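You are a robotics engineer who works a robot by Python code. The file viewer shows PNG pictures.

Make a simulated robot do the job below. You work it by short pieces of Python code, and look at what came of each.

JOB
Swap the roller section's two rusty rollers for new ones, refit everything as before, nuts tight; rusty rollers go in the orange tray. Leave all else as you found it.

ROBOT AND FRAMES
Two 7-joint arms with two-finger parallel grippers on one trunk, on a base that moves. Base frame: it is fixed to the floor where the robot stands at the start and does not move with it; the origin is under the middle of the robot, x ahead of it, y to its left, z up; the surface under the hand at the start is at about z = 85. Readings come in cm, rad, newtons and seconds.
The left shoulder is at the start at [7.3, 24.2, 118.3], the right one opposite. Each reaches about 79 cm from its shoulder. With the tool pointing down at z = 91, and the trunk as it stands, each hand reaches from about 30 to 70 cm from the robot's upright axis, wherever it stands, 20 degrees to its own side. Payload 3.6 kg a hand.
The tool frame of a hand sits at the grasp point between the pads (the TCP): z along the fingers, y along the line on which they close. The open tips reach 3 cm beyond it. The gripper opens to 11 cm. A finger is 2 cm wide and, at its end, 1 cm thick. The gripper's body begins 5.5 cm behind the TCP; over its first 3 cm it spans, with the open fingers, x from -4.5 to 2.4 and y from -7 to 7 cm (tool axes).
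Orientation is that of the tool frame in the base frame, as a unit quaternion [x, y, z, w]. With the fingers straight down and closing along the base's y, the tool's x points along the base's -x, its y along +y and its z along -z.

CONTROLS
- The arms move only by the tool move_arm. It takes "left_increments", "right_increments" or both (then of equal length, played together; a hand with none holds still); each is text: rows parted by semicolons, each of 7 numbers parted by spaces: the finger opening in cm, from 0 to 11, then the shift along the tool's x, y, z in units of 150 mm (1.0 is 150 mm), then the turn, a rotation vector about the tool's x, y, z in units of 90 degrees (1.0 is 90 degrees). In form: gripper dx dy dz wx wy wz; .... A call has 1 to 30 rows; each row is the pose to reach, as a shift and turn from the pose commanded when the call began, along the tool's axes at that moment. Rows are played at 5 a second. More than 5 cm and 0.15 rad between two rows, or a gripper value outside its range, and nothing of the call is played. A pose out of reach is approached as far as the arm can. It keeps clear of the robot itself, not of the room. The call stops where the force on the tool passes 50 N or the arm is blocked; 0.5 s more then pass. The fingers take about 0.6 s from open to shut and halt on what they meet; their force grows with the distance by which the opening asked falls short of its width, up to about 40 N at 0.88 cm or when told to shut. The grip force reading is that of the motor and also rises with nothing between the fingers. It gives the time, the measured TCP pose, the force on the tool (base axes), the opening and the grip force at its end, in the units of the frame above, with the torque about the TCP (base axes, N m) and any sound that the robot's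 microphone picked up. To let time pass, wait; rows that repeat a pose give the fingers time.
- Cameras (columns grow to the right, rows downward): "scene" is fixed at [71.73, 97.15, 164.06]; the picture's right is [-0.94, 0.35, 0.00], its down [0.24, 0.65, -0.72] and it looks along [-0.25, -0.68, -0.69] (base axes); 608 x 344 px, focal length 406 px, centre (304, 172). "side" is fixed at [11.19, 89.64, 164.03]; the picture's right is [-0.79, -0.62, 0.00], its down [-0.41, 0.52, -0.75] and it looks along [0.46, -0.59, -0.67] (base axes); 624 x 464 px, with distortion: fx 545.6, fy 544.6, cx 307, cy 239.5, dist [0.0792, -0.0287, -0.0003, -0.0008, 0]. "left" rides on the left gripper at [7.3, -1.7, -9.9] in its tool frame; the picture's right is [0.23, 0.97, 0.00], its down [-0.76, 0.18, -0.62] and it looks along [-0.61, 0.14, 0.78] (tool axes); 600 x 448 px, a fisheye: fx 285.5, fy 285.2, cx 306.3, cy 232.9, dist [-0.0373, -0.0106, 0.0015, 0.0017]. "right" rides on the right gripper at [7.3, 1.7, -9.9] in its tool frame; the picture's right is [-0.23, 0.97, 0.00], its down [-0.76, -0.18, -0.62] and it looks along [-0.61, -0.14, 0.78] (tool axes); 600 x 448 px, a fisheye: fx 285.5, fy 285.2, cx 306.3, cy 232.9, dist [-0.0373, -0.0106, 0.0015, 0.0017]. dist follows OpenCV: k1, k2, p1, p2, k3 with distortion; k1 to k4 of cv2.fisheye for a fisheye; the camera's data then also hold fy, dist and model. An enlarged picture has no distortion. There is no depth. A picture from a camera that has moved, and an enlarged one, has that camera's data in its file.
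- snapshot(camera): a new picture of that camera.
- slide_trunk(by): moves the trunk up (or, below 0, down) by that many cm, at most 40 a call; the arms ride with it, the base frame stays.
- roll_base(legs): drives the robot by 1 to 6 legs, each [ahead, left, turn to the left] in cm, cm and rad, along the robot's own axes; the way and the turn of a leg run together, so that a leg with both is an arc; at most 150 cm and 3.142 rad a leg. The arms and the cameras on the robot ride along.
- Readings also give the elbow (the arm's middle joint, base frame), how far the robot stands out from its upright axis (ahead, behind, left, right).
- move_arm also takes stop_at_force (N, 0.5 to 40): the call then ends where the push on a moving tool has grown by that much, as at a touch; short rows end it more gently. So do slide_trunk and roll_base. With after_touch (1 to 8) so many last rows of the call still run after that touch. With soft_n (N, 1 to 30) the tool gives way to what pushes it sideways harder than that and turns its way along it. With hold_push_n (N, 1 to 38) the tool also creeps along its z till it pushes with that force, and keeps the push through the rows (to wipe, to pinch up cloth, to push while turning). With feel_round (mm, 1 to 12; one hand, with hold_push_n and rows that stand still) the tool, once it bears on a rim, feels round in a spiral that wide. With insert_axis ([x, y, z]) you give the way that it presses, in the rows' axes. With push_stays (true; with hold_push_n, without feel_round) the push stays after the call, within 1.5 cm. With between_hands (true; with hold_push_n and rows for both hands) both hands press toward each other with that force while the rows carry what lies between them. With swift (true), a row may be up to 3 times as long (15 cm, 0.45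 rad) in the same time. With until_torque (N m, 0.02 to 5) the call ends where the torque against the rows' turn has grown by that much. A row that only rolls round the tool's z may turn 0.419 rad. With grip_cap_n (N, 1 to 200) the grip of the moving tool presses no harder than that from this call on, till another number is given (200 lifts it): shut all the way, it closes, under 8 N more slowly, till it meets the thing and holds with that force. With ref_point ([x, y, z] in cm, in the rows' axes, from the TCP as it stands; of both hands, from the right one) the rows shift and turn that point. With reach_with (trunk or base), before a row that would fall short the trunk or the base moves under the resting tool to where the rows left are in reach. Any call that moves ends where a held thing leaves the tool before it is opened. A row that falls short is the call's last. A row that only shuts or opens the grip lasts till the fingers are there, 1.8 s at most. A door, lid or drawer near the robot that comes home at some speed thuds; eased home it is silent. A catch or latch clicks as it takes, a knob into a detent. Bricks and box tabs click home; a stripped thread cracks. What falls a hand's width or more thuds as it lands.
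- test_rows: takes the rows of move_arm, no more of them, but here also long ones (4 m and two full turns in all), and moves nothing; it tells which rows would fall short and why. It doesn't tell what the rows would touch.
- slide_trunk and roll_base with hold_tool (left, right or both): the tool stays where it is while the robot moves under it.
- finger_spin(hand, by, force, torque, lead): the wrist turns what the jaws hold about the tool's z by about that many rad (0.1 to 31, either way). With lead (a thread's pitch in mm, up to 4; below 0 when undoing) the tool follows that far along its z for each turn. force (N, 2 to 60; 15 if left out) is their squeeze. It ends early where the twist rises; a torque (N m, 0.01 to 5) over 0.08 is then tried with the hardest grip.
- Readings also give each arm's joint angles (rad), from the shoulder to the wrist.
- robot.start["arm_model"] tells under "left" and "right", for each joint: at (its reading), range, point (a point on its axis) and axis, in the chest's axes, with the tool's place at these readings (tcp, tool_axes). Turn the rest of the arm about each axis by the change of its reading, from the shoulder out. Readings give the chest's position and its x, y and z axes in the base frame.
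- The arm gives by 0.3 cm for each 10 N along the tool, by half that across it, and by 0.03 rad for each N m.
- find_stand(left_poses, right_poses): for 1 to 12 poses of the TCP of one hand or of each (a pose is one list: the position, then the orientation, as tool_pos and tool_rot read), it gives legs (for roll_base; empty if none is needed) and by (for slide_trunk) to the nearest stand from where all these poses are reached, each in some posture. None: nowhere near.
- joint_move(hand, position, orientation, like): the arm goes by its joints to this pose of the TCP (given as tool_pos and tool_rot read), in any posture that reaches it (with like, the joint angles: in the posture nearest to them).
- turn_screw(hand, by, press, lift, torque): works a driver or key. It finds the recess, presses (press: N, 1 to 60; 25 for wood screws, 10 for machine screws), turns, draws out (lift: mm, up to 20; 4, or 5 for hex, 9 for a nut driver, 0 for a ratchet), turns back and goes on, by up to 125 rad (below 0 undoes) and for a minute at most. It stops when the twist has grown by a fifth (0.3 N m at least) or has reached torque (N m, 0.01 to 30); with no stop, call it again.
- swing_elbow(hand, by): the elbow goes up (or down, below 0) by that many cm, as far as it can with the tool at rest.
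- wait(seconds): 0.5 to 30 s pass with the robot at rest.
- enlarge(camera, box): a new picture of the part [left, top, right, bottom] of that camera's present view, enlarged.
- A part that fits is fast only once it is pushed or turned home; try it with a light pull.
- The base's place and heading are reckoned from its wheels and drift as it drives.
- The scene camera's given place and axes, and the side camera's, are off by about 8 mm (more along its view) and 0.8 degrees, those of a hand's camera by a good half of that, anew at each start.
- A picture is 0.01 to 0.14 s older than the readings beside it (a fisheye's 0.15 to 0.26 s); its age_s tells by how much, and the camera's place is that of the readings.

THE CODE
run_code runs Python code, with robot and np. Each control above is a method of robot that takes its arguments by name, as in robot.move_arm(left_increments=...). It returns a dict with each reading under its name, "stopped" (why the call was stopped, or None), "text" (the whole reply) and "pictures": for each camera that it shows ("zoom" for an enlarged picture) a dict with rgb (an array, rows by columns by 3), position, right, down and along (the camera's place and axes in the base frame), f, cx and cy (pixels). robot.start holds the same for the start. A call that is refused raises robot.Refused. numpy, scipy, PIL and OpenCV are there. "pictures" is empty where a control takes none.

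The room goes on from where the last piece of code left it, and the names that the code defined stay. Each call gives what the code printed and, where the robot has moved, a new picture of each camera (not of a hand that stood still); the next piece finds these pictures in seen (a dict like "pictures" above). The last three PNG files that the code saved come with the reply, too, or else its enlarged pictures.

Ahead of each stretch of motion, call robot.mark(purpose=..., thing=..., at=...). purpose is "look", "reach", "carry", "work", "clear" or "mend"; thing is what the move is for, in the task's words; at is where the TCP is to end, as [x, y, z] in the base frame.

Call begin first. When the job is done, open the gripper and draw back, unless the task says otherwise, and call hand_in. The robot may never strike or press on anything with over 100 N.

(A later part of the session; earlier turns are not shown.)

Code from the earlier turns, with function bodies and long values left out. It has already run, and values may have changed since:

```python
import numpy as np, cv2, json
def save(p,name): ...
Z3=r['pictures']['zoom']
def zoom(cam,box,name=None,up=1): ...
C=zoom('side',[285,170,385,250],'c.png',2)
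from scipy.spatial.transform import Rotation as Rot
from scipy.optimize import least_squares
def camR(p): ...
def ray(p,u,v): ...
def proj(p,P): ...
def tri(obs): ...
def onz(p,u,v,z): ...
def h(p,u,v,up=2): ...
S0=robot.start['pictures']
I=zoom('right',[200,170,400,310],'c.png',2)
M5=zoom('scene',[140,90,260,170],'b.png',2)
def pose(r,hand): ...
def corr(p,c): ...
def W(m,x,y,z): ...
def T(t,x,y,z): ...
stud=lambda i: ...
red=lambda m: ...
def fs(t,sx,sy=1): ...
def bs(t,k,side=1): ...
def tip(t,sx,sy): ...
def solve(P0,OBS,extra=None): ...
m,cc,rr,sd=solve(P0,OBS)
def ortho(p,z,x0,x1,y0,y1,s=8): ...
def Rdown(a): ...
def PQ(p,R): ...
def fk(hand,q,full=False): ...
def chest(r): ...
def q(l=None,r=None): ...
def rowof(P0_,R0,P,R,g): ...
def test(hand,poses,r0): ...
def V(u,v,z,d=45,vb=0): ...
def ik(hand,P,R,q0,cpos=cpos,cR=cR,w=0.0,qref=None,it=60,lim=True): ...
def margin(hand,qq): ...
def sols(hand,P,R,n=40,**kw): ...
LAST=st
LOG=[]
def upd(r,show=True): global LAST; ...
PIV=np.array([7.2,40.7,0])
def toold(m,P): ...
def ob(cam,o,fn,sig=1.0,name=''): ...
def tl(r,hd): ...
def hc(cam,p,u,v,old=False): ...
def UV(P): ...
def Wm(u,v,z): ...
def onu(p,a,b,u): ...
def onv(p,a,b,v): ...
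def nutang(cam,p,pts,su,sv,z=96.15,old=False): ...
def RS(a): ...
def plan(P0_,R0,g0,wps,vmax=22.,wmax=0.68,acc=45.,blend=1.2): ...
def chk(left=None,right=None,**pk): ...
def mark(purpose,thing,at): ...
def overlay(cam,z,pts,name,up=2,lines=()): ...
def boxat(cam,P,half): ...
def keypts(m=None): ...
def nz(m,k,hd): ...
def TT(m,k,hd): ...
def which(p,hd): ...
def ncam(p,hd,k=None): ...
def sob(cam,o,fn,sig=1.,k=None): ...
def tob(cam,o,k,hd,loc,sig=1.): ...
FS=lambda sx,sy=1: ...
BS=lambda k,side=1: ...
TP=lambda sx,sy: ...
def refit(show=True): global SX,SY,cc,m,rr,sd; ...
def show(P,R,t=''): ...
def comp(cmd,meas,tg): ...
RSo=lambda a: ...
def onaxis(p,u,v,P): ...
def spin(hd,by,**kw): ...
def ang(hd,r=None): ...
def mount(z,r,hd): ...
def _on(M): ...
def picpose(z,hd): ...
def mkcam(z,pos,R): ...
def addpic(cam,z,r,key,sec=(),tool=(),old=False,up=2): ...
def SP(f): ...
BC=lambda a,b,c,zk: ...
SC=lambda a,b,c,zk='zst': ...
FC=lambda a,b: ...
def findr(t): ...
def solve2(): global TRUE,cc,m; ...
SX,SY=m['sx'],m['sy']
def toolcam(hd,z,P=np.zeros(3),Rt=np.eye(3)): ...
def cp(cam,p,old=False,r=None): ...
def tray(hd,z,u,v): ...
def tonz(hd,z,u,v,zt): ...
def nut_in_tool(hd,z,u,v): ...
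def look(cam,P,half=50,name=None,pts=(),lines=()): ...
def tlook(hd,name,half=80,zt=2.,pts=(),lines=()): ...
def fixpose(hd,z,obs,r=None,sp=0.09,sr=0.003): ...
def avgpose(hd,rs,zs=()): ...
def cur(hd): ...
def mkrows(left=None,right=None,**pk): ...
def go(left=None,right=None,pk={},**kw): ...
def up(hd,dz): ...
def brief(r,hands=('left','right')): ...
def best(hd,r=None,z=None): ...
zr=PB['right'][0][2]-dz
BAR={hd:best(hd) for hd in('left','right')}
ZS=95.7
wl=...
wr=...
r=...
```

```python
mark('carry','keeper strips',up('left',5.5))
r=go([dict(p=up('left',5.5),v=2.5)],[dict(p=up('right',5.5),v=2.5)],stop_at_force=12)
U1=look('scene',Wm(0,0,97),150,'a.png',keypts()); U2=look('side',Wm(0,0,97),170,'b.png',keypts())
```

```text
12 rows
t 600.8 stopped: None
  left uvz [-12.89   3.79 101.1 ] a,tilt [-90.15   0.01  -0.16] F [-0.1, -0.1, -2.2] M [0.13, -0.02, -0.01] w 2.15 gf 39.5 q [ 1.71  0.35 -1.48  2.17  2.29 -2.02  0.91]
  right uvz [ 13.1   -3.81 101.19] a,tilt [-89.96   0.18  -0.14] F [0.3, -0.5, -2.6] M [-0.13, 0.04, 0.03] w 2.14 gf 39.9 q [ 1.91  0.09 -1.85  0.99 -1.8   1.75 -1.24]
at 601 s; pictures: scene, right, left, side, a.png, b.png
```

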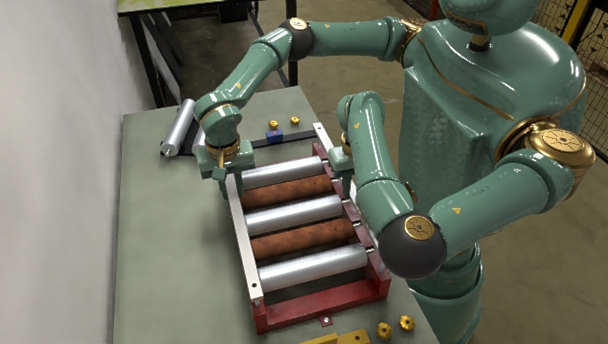

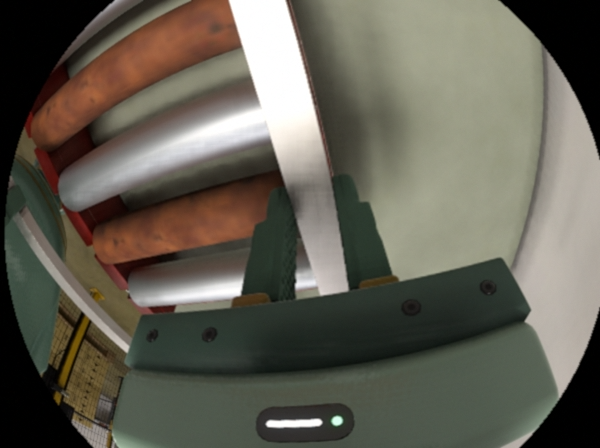

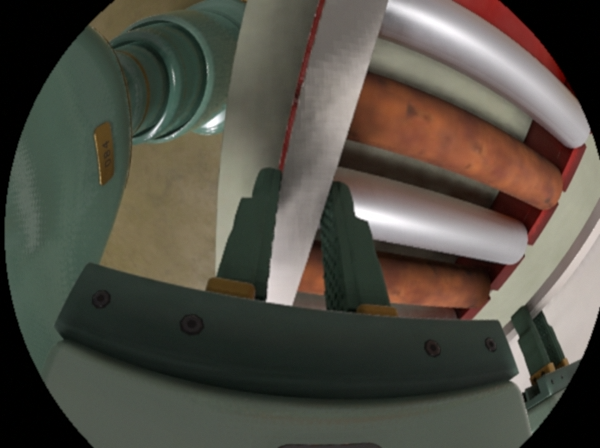

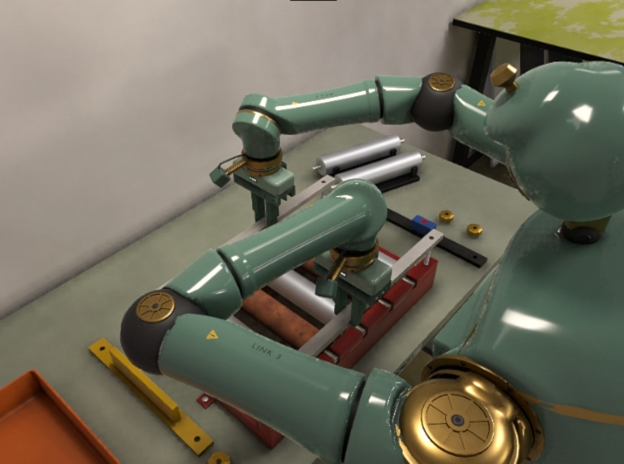

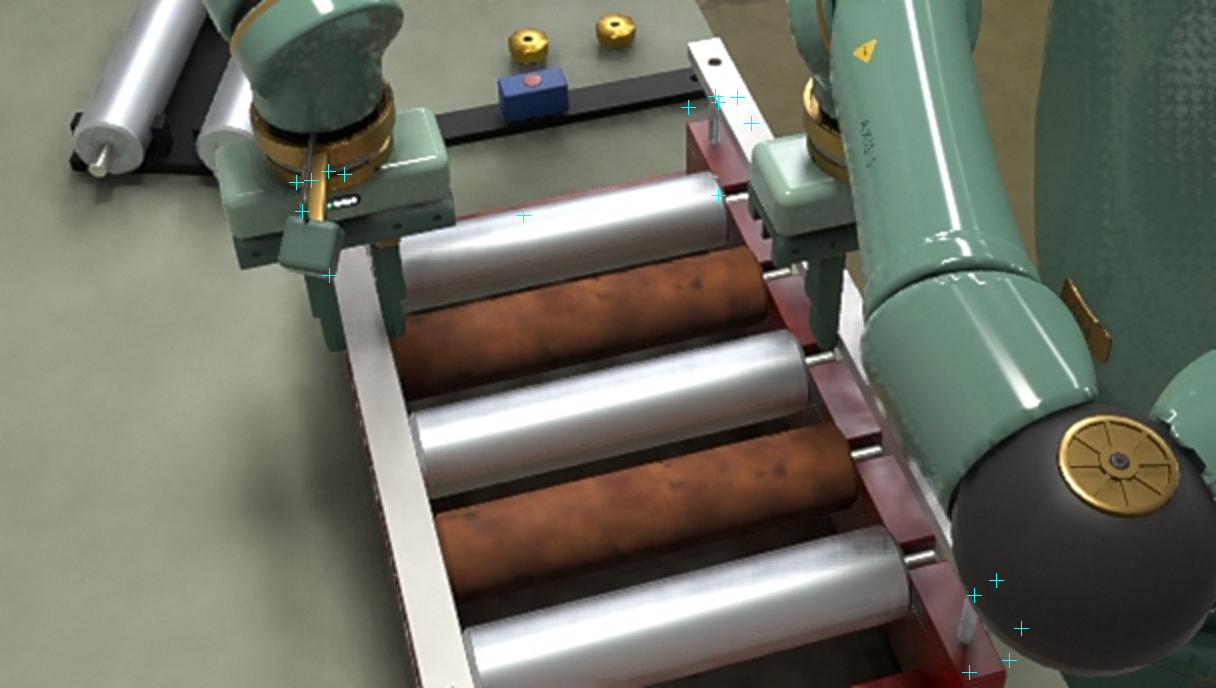

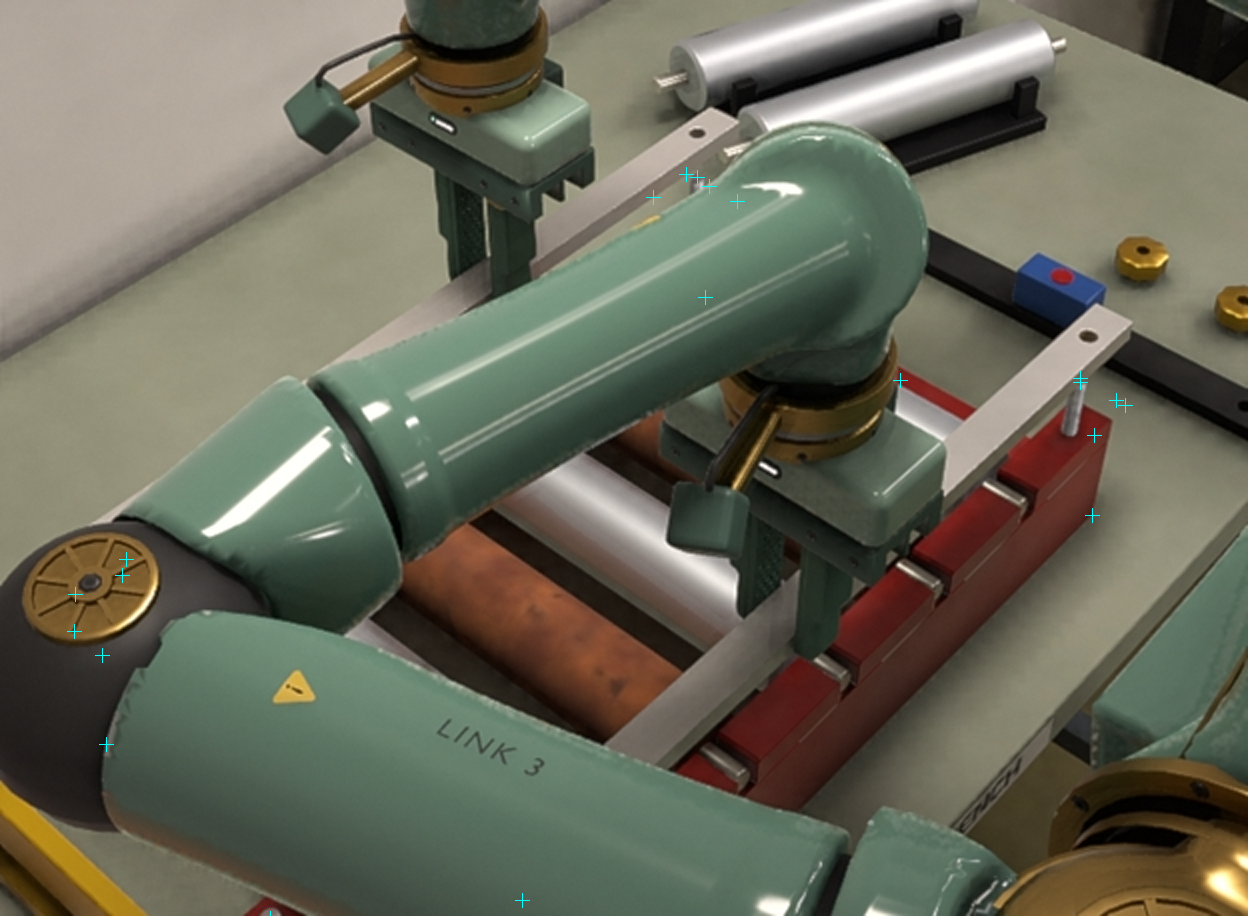

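```python
print('near strip hole',UV(tri([hc('scene',U1,714,62),hc('side',U2,1088,336)])[0]))
U3=look('scene',Wm(SX,SY,98),40,'a.png',keypts())
print('far strip hole (z assumed)',UV(onz(*hc('side',U2,697,132),99.2)))
wl=[dict(p=Wm(-10.5,11,101.6),R=RS(-75)),dict(p=Wm(0.75,35.3,101.3),R=RS(0)),dict(p=Wm(0.75,35.3,90.5),v=14),dict(p=Wm(0.75,35.3,88.2),v=4)]
wr=[dict(p=Wm(12.5,-9,101.6),R=RS(-108)),dict(p=Wm(4.25,-28.5,101.3),R=RS(-180)),dict(p=Wm(4.25,-28.5,90.5),v=14),dict(p=Wm(4.25,-28.5,88.17),v=4)]
pl,n=mkrows(wl,wr,blend=.8)
for a,b in zip(pl['left'],pl['right']):
    La=np.array([T(a,s,0,3.1) for s in np.linspace(-26.9,19.1,24)]); Lb=np.array([T(b,s,0,3.1) for s in np.linspace(-19.2,26.8,24)])
    print(UV(La[0]),UV(La[-1]),'|',UV(Lb[0]),UV(Lb[-1]),round(np.linalg.norm(La[:,None]-Lb[None],axis=2).min(),1))
r=chk(wl,wr,blend=.8)
```

```text
near strip hole [-12.81 -20.66  98.98]
far strip hole (z assumed) [ 13.14 -20.71  99.2 ]
[-11.87 -22.26  98.06] [-13.16  23.72  98.06] | [ 12.45 -23.5   98.08] [13.84 22.47 98.2 ] 24.3
[ -8.77 -19.74  98.22] [-14.02  25.95  98.22] | [ 10.63 -24.81  98.21] [15.99 20.88 98.29] 19.9
[ -4.1  -15.56  98.46] [-15.3   29.06  98.46] | [  7.9  -26.52  98.4 ] [19.21 18.06 98.43] 14.3
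[  0.55 -11.74  98.47] [-16.58  30.95  98.47] | [  4.84 -27.89  98.48] [22.09 14.76 98.48] 10.1
[ 5.01 -7.63 98.44] [-17.75  32.35  98.44] | [  1.6  -28.86  98.45] [24.47 11.06 98.45] 7.6
[ 9.22 -3.09 98.41] [-18.74  33.44  98.41] | [ -1.46 -29.52  98.42] [26.61  6.93 98.42] 7.7
[13.12  1.84 98.38] [-19.52  34.24  98.38] | [ -4.31 -29.9   98.39] [28.44  2.4  98.39] 10.4
[16.68  7.12 98.35] [-20.05  34.81  98.35] | [ -6.9  -30.03  98.35] [29.92 -2.46 98.35] 15.6
[19.84 12.7  98.32] [-20.3   35.16  98.32] | [ -9.21 -29.95  98.32] [31.01 -7.63 98.32] 23.2
[22.57 18.52 98.29] [-20.24  35.33  98.29] | [-11.21 -29.7   98.29] [ 31.66 -13.04  98.29] 32.8
[24.84 24.52 98.25] [-19.86  35.38  98.25] | [-12.88 -29.32  98.26] [ 31.86 -18.62  98.26] 43.7
[26.63 30.64 98.22] [-19.13  35.35  98.22] | [-14.21 -28.86  98.22] [ 31.57 -24.31  98.22] 55.2
[27.62 35.16 97.47] [-18.38  35.3   97.47] | [-14.93 -28.51  97.38] [ 31.07 -28.4   97.38] 63.6
[27.65 35.3  94.67] [-18.35  35.3   94.67] | [-14.95 -28.5   94.58] [ 31.05 -28.5   94.58] 63.8
[27.65 35.3  91.88] [-18.35  35.3   91.88] | [-14.95 -28.5   91.78] [ 31.05 -28.5   91.78] 63.8
[27.65 35.3  89.09] [-18.35  35.3   89.09] | [-14.95 -28.5   89.  ] [ 31.05 -28.5   89.  ] 63.8
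[27.65 35.3  87.36] [-18.35  35.3   87.36] | [-14.95 -28.5   87.33] [ 31.05 -28.5   87.33] 63.8
[27.65 35.3  86.56] [-18.35  35.3   86.56] | [-14.95 -28.5   86.53] [ 31.05 -28.5   86.53] 63.8
[27.65 35.3  85.76] [-18.35  35.3   85.76] | [-14.95 -28.5   85.73] [ 31.05 -28.5   85.73] 63.8
[27.65 35.3  85.1 ] [-18.35  35.3   85.1 ] | [-14.95 -28.5   85.07] [ 31.05 -28.5   85.07] 63.8
20 rows: every row is in reach
at 601 s; pictures: scene, side, a.png
```

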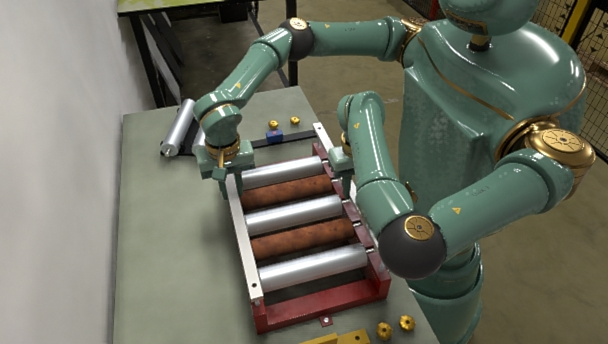

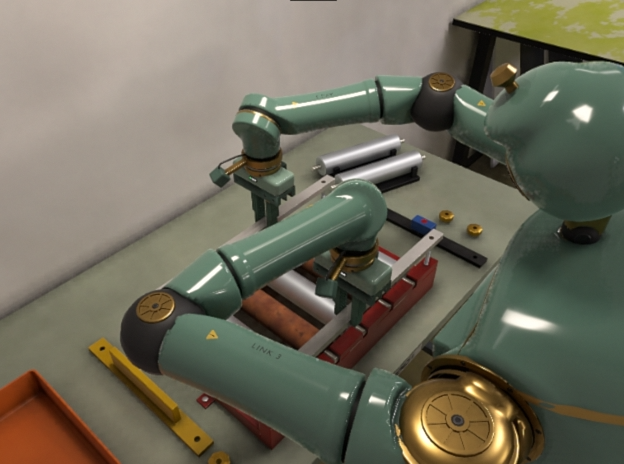

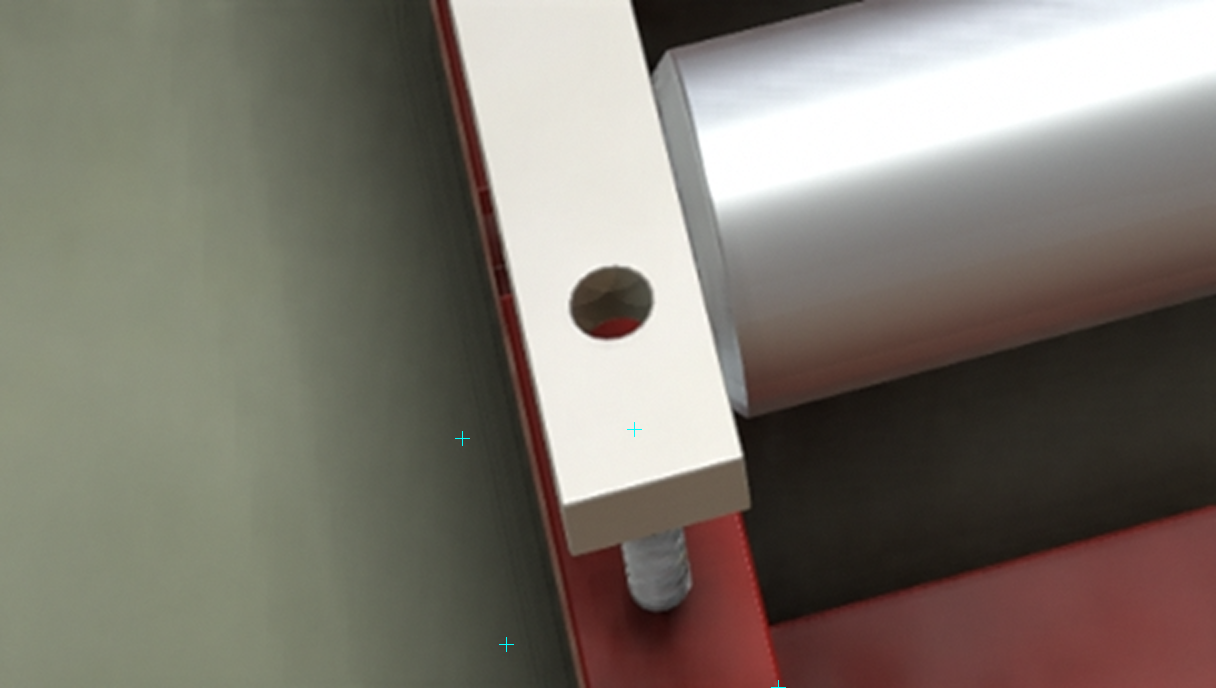

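```python
mark('carry','keeper strips',wl[-1]['p'])
r=go(wl,wr,pk=dict(blend=.8))
```

```text
20 rows
t 605.2 stopped: None
  left uvz [ 0.7  35.28 88.26] a,tilt [ 0.08  0.01 -0.23] F [1.1, -0.8, -2.7] M [0.03, 0.13, -0.01] w 2.15 gf 40.3 q [ 1.47  1.1  -1.57  1.77  1.9  -1.64  1.16]
  right uvz [  4.13 -28.47  88.15] a,tilt [-179.52    0.41   -0.05] F [-1.7, 0.6, -0.2] M [-0.04, -0.26, -0.03] w 2.14 gf 39.3 q [ 1.69  0.9  -1.85  1.7  -2.08  1.5   0.39]
at 605 s; pictures: scene, right, left, side
```

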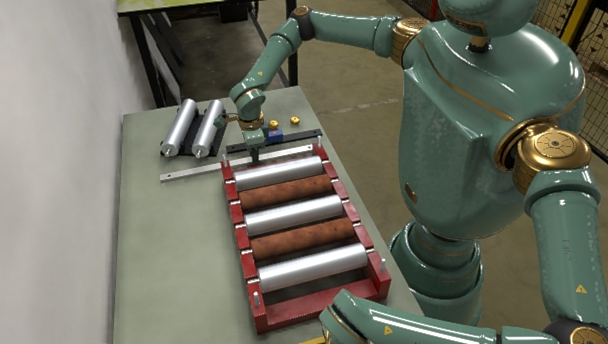

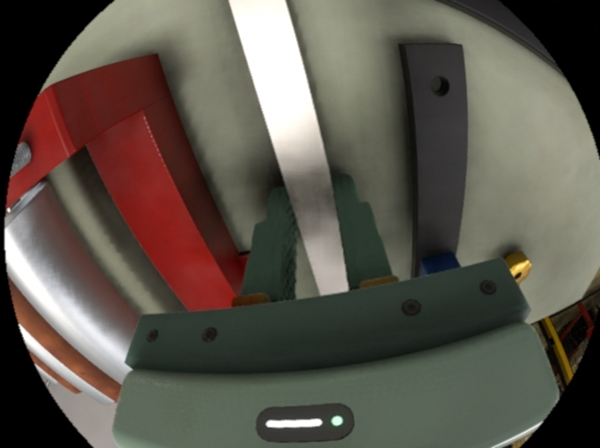

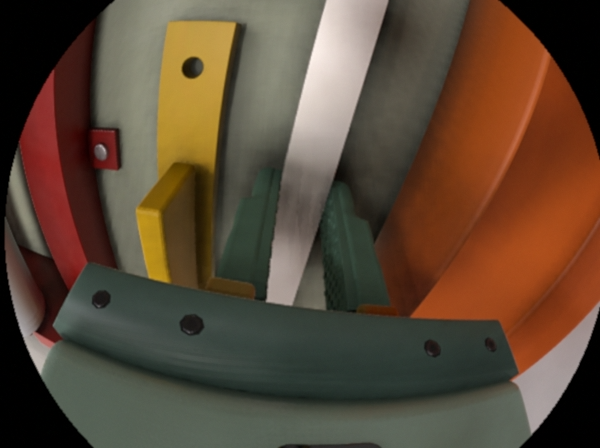

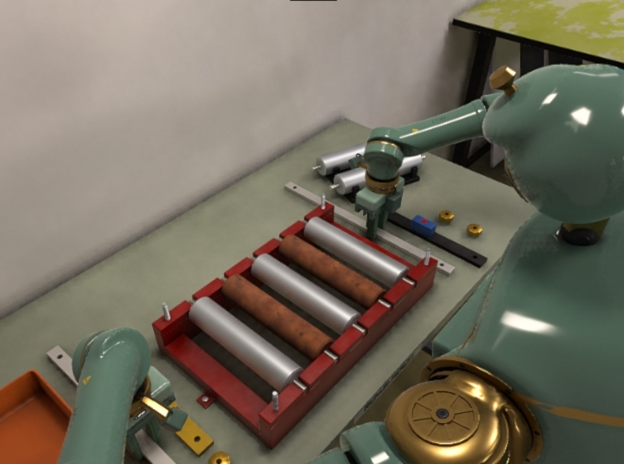

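```python
r=go([dict(p=up('left',-.15),v=2,hold=0)])
STR={hd:best(hd) for hd in('left','right')}
mark('clear','keeper strips',up('left',0))
r=go([dict(g=3.4,hold=1)],[dict(g=3.4,hold=1)])
for hd in STR: STR[hd]=((STR[hd][0]+best(hd)[0])/2,STR[hd][1])
U1=look('side',Wm(-SX,0,92),70,'a.png',keypts()); U2=look('scene',Wm(SX,0,92),70,'b.png',keypts()); U3=look('scene',Wm(-SX,0,92),70,'c.png',keypts())
```

```text
1 rows
t 605.6 stopped: None
  left uvz [ 0.7  35.28 88.17] a,tilt [ 0.03 -0.13 -0.27] F [0.0, -0.1, -2.3] M [-0.03, 0.01, 0.03] w 2.15 gf 40.1 q [ 1.47  1.11 -1.57  1.77  1.9  -1.63  1.16]
1 rows
t 606.2 stopped: None
  left uvz [ 0.73 35.39 88.2 ] a,tilt [ 0.06 -0.17  0.01] F [-0.01, 0.29, -1.16] M [-0.01, -0.05, 0.01] w 3.35 gf 0.0 q [ 1.47  1.11 -1.57  1.77  1.9  -1.63  1.17]
  right uvz [  4.11 -28.55  88.08] a,tilt [-179.57    0.39   -0.04] F [-0.29, -0.2, -0.29] M [0.02, -0.01, -0.01] w 3.37 gf 0.0 q [ 1.69  0.9  -1.85  1.71 -2.08  1.5   0.39]
at 606 s; pictures: scene, right, left, side, a.png, b.png, c.png
```

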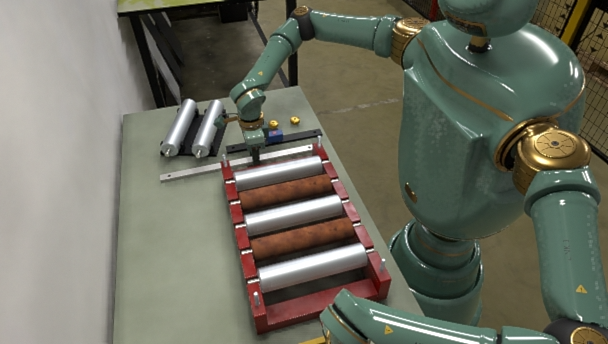

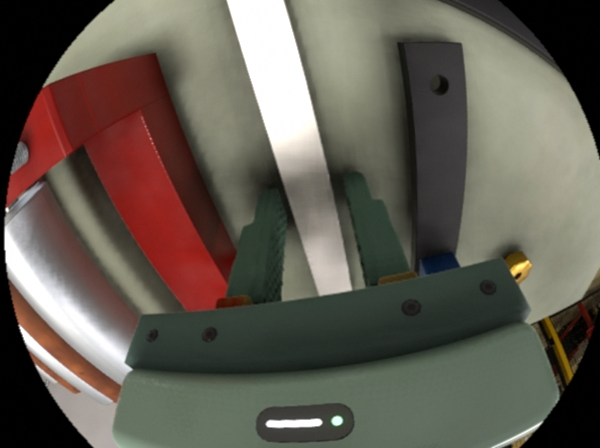

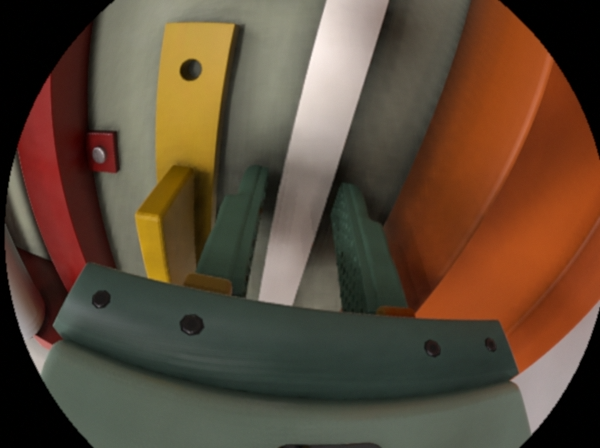

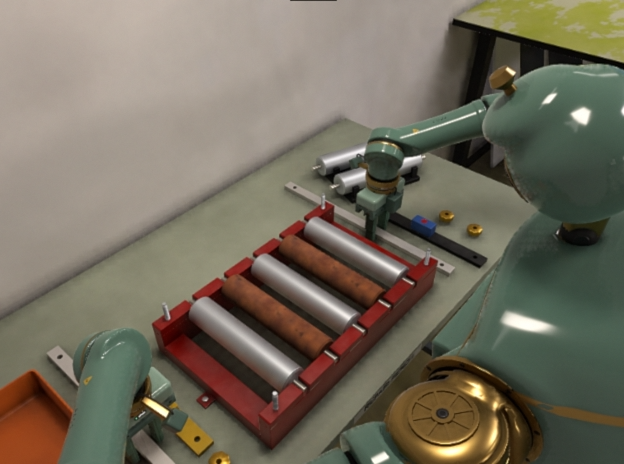

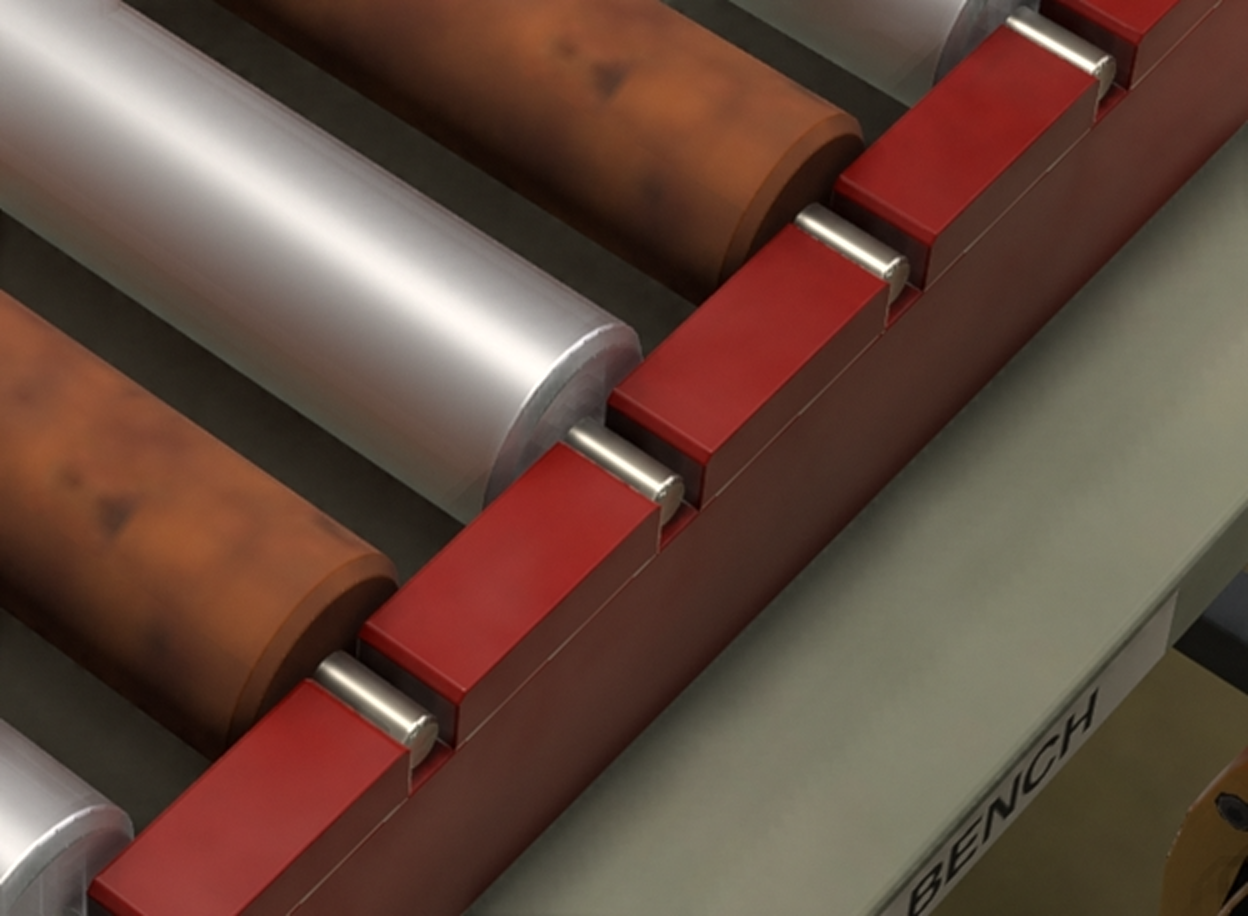

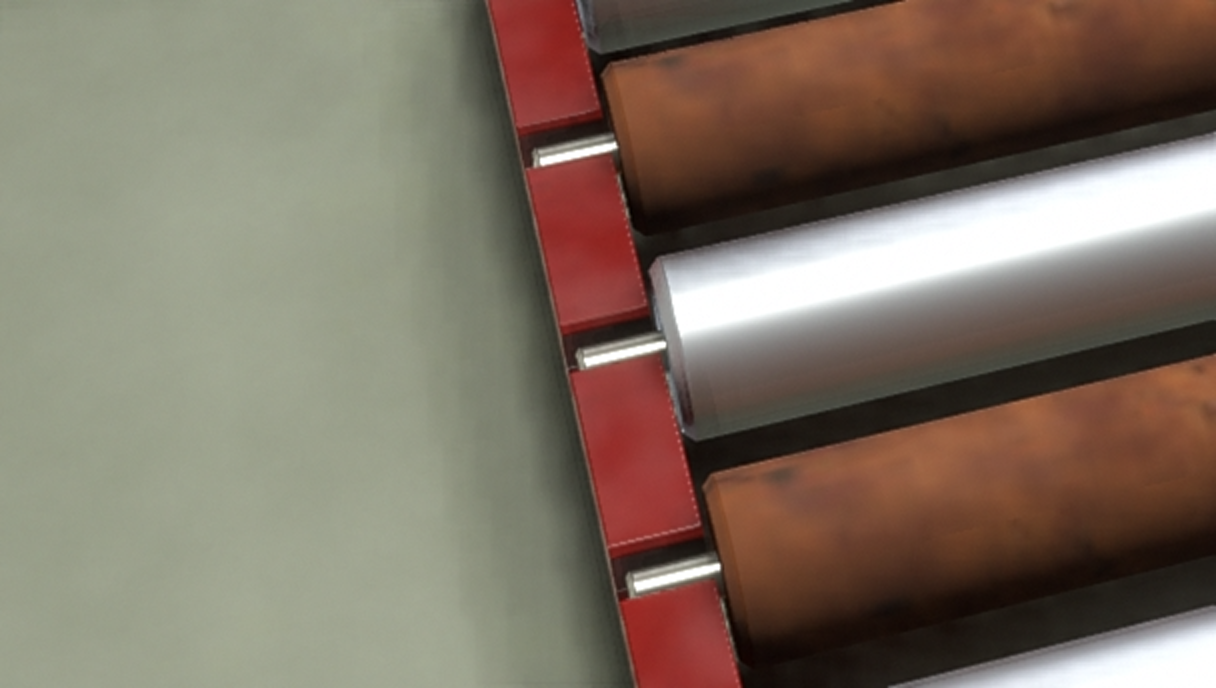

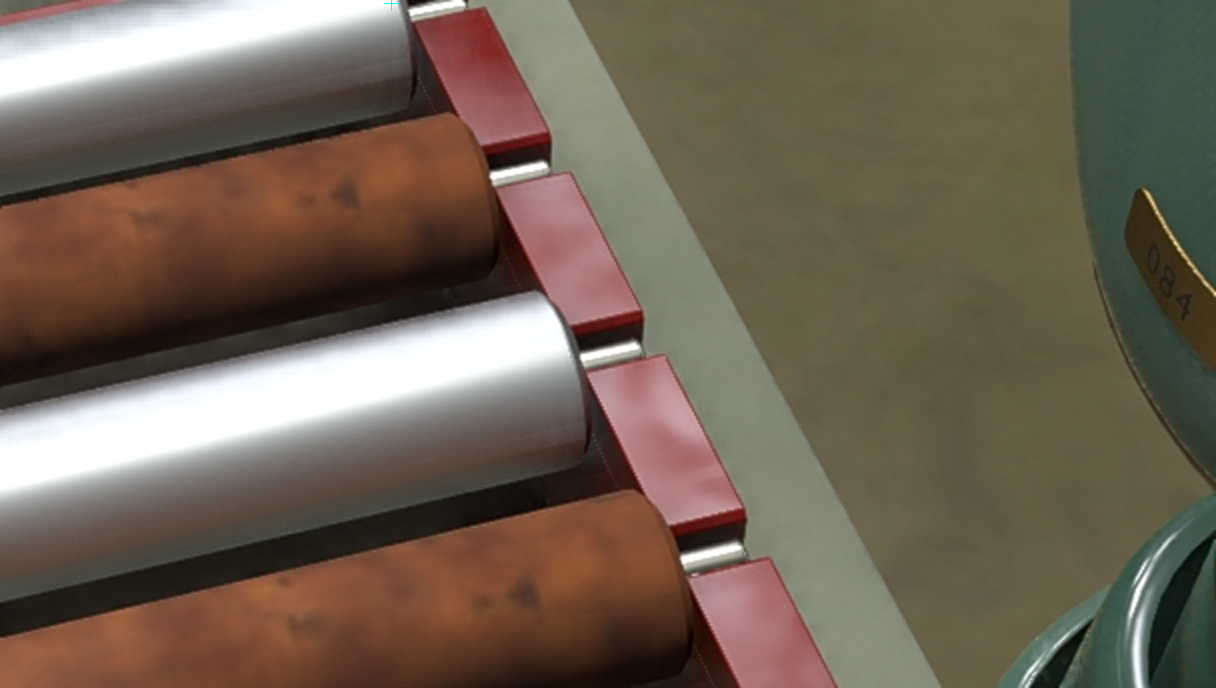

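```python
print('slot bottom corners',[onu(*hc('side',U1,*uv),-m['fx'])[1:] for uv in ((411,795),(455,748),(659,553),(700,510),(886,329),(923,290),(1094,123),(1128,89))])
print('rail top corners',UV(tri([hc('side',U1,464,690),hc('scene',U3,743,510)])[0]),UV(tri([hc('side',U1,366,621),hc('scene',U3,668,527)])[0]),UV(tri([hc('side',U1,932,236),hc('scene',U3,549,133)])[0]))
print('far rail corners',[UV(onz(*hc('scene',U2,*uv),92.45)) for uv in ((517,128),(599,113),(609,546),(697,525))])
print('axle ends',[onv(*hc('side',U1,*uv),v) for uv,v in (((424,740),7.55),((671,497),0),((898,277),-7.55))])
print('far axle end, body end',UV(onz(*hc('scene',U2,629,583),91.4)),UV(onz(*hc('scene',U2,720,568),91.4)),UV(onz(*hc('scene',U3,680,562),91.4)),UV(onz(*hc('scene',U3,745,551),91.4)))
Iw=dict(I); 
def oldcam(hd,z,key):
    P,R,_=TRUE[(key,hd)]; Ri=Rot.from_euler('z',-m['dth']).as_matrix(); return toolcam(hd,z,Ri@(P-PIV-[m['dx'],m['dy'],0])+PIV,Ri@R)
cI=oldcam('right',I,'0')
e1=tri([hc('scene',M5,590,568),hc('side',C,571,198),h(cI,1005,632)]); e2=tri([hc('scene',M5,322,559),h(cI,916,838)])
print(UV(e1[0]),e1[1],UV(e2[0]),e2[1])
def cylfit(views,a0,b0,r0=2.5):
    # views: (cam, list of silhouette pixels at 2x); level axis through a (fixed point a0), unknown heading, radius, offsets
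    def res(x):
        d=np.array([np.cos(x[0]),np.sin(x[0]),0]); n=np.array([-d[1],d[0],0]); c=a0+x[2]*n+[0,0,x[3]]; out=[x[2]/.1,x[3]/.1]
        for cam,uvs in views:
            for uv in uvs:
                o,dd=ray(*h(cam,*uv)); k=np.cross(d,dd); k/=np.linalg.norm(k); out.append((abs(k@(c-o))-x[1])/.04)
        return out
    s=least_squares(res,[b0,r0,0,0]); return s.x,s.fun
x,f=cylfit([(cp('scene',M5),[(545,475),(690,105),(698,497),(790,240)]),(cI,[(160,615),(560,668),(890,706),(300,450),(780,513),(900,532)])],e1[0],-1.99); print('near',np.degrees(x[0]-m['yaw']),x[1:],f)
x2,f=cylfit([(cp('scene',M5),[(285,465),(462,102),(560,205),(437,497)]),(cI,[(120,833),(450,868),(740,897),(280,690),(700,737),(820,751)])],e2[0],-1.99); print('far',np.degrees(x2[0]-m['yaw']),x2[1:],f)
print('far roller other end',UV(onz(*h(cp('side',Z3),429,94,1),88.6)),UV(onz(*h(cp('side',Z3),152,178,1),88.6)))
```

```text
slot bottom corners [array([ 8.13, 90.84]), array([ 6.86, 90.97]), array([ 0.64, 90.8 ]), array([-0.65, 90.9 ]), array([-6.85, 90.85]), array([-8.12, 90.94]), array([-14.33,  90.92]), array([-15.61,  90.95])]
rail top corners [-14.03   6.64  92.4 ] [-11.82   6.81  92.69] [-14.03  -8.27  92.42]
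far rail corners [array([14.08, -8.24, 92.45]), array([11.78, -8.14, 92.45]), array([14.06,  6.63, 92.45]), array([11.82,  6.63, 92.45])]
axle ends [array([-13.88,   7.55,  91.73]), array([-13.82,   0.  ,  91.67]), array([-13.8 ,  -7.55,  91.61])]
far axle end, body end [13.76  7.1  91.4 ] [11.47  7.32 91.4 ] [-12.16   7.09  91.4 ] [-13.95   7.24  91.4 ]
[ 19.71 -31.26  88.68] [0.03, 0.04, 0.05] [ 28.19 -34.36  88.59] [0.07, 0.07]
near -109.72726678688171 [ 2.5   0.   -0.05] [ 0.03 -0.55 -0.55  2.13 -0.53  1.64 -1.92  0.91 -0.63 -0.46  0.7  -1.28]
far -109.52982637172363 [ 2.42 -0.08  0.01] [-0.8   0.14  0.77 -1.14 -0.42  1.    0.21  0.54 -0.5  -0.92  0.27  0.17]
far roller other end [ 18.68 -60.07  88.6 ] [ 28.11 -34.5   88.6 ]
at 606 s; pictures: none, as the robot has not moved
```

```python
NEW1=Wm(14.99,-44.23,88.65); NEW2=Wm(23.47,-47.33,88.62)
dat=np.array([[r_['chest position'][2],-r_['chest axes'][0][2],UV(np.array(r_['chest position']))[0],r_['trunk travel left (down, up)'][0]] for r_ in LOG]); print(np.unique(dat.round(4),axis=0)[[0,1,2,3,-3,-2,-1]].tolist())
print(np.polyfit(dat[:,0],dat[:,1],1)*100,np.polyfit(dat[:,0],dat[:,2],1))
def tiltR(a,t): return RS(a)@Rot.from_euler('x',np.radians(t)).as_matrix()
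for t in (0,-10,-15,-20):
    R=tiltR(-110,t); P=NEW2-R[:,2]*1.7
    print(t,UV(P+R[:,2]*-19),test('right',[(up('right',10),RS(-180)),(P-R[:,2]*8,R),(P,R)],LAST)['text'])
    print(robot.find_stand(right_poses=[PQ(P,R)])['text'].replace('\n',' '))
```

```text
[[117.94, 0.1548, -40.6059, -29.5], [117.95, 0.1546, -40.6258, -29.5], [117.95, 0.1546, -40.6253, -29.5], [118.02, 0.1536, -40.8285, -29.5], [118.76, 0.1475, -40.8772, -29.9], [118.76, 0.1475, -40.8666, -30.1], [118.76, 0.1475, -40.8572, -30.1]]
[ -0.89 120.91] [ -0.22 -14.82]
0 [ 23.47 -47.33 109.32] right hand would fall short: row 2, 3 (row 2: the arm is stretched; short by 6.7 cm and 0.314 rad; the last pose is in reach with the trunk moved by -20.0 cm; with reach_with the robot looks for a place from which the rows are in reach)
legs: [[15.0, -30.0, 0.0]] by: 0.0
-10 [ 20.09 -46.1  109.01] right hand would fall short: row 2, 3 (row 2: the arm is stretched; short by 1.2 cm and 0.052 rad; the last pose is in reach with the trunk moved by -10.0 cm; with reach_with the robot looks for a place from which the rows are in reach)
legs: [[7.5, -15.0, 0.0], [0.0, 0.0, 0.262]] by: 0.0
-15 [ 18.44 -45.5  108.61] right hand would fall short: row 3 (row 3: the arm is stretched; short by 3.0 cm and 0.0 rad; the last pose is in reach with the trunk moved by -15.0 cm; with reach_with the robot looks for a place from which the rows are in reach)
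legs: [[7.5, -7.5, 0.0], [0.0, 0.0, 0.262]] by: 0.0
-20 [ 16.82 -44.91 108.07] every row is in reach
legs: [[7.5, -7.5, 0.0], [0.0, 0.0, 0.262]] by: 0.0
at 606 s; pictures: scene, side
```

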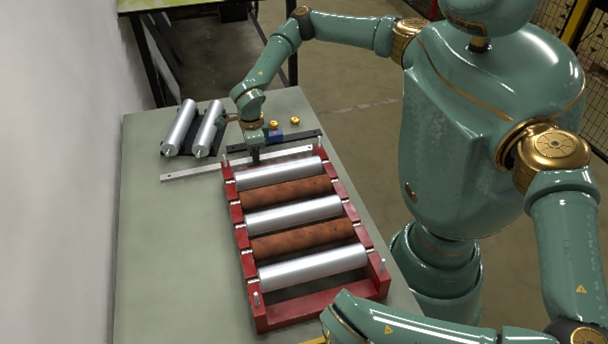

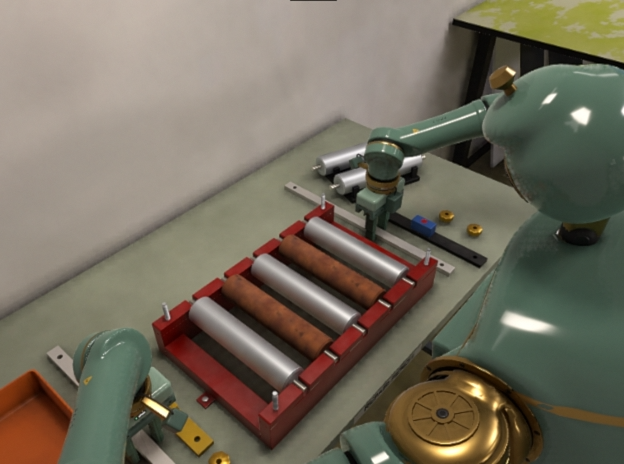

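```python
PV=7.49
wl=[dict(p=up('left',4),v=12),dict(p=Wm(0.5,33,100),g=5),dict(p=Wm(0,PV,100.5),R=RS(0),g=6.1),dict(p=Wm(0,PV,93.2),v=7)]
wr=[dict(p=up('right',4),v=12),dict(p=Wm(6,-31,97),R=RS(-170),g=5),dict(p=NEW1+[0,0,8.5],R=RS(-110),g=6.4),dict(p=NEW1+[0,0,1.7],v=7)]
r=chk(wl,wr,blend=.9)
def cyl(c,ax,rad=2.5,half=11.5):
    ax=np.array(ax,float); n=np.cross(ax,[0,0,1.]); n/=np.linalg.norm(n); b=np.cross(n,ax); t=np.linspace(0,2*np.pi,40)
    return [c+s*half*ax+rad*(np.outer(np.cos(t),n)+np.outer(np.sin(t),b)) for s in(-1,1)]
def sil(cam,c,ax,rad=2.5,half=11.5):
    ax=np.array(ax,float); w=cam['position']-c; w=w-ax*(w@ax); D=np.linalg.norm(w); w/=D; n=np.cross(ax,w); ca=rad/D; sa=np.sqrt(1-ca*ca)
    return [c+rad*(ca*w+s*sa*n)+np.outer(np.linspace(-half,half,30),ax) for s in(-1,1)]
def dirS(a): return np.array([np.cos(m['yaw']+np.radians(a)),np.sin(m['yaw']+np.radians(a)),0])
def handcam(hd): return toolcam(hd,S0[hd],*best(hd))
if 'every row' in r['text']:
    mark('reach','rusty roller and new roller',wl[-1]['p'])
    r=go(wl,wr,pk=dict(blend=.9))
    U1=tlook('left','a.png',110,lines=sil(handcam('left'),Wm(0,PV,91.5),dirS(0))); U2=tlook('right','b.png',110,lines=sil(handcam('right'),NEW1,dirS(70)))
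    U3=look('scene',NEW1,55,'c.png',[NEW1+13.8*dirS(70),NEW2+13.8*dirS(70)],cyl(NEW1,dirS(70))+cyl(NEW2,dirS(70)))
```

```text
17 rows: every row is in reach
17 rows
t 610.1 stopped: None
  left uvz [ 0.1   7.36 93.32] a,tilt [ 0.14  0.22 -0.04] F [-0.4, 0.6, -1.2] M [0.04, 0.0, 0.01] w 6.06 gf 0.1 q [ 1.65  0.43 -1.66  1.76  2.04 -1.77  1.88]
  right uvz [ 15.11 -44.35  90.38] a,tilt [-110.24    0.09   -0.09] F [0.8, -0.1, -0.6] M [-0.01, 0.01, 0.0] w 6.38 gf 0.0 q [ 1.7   0.71 -1.93  0.77 -1.77  1.55 -1.64]
at 610 s; pictures: scene, right, left, side, a.png, b.png, c.png
```

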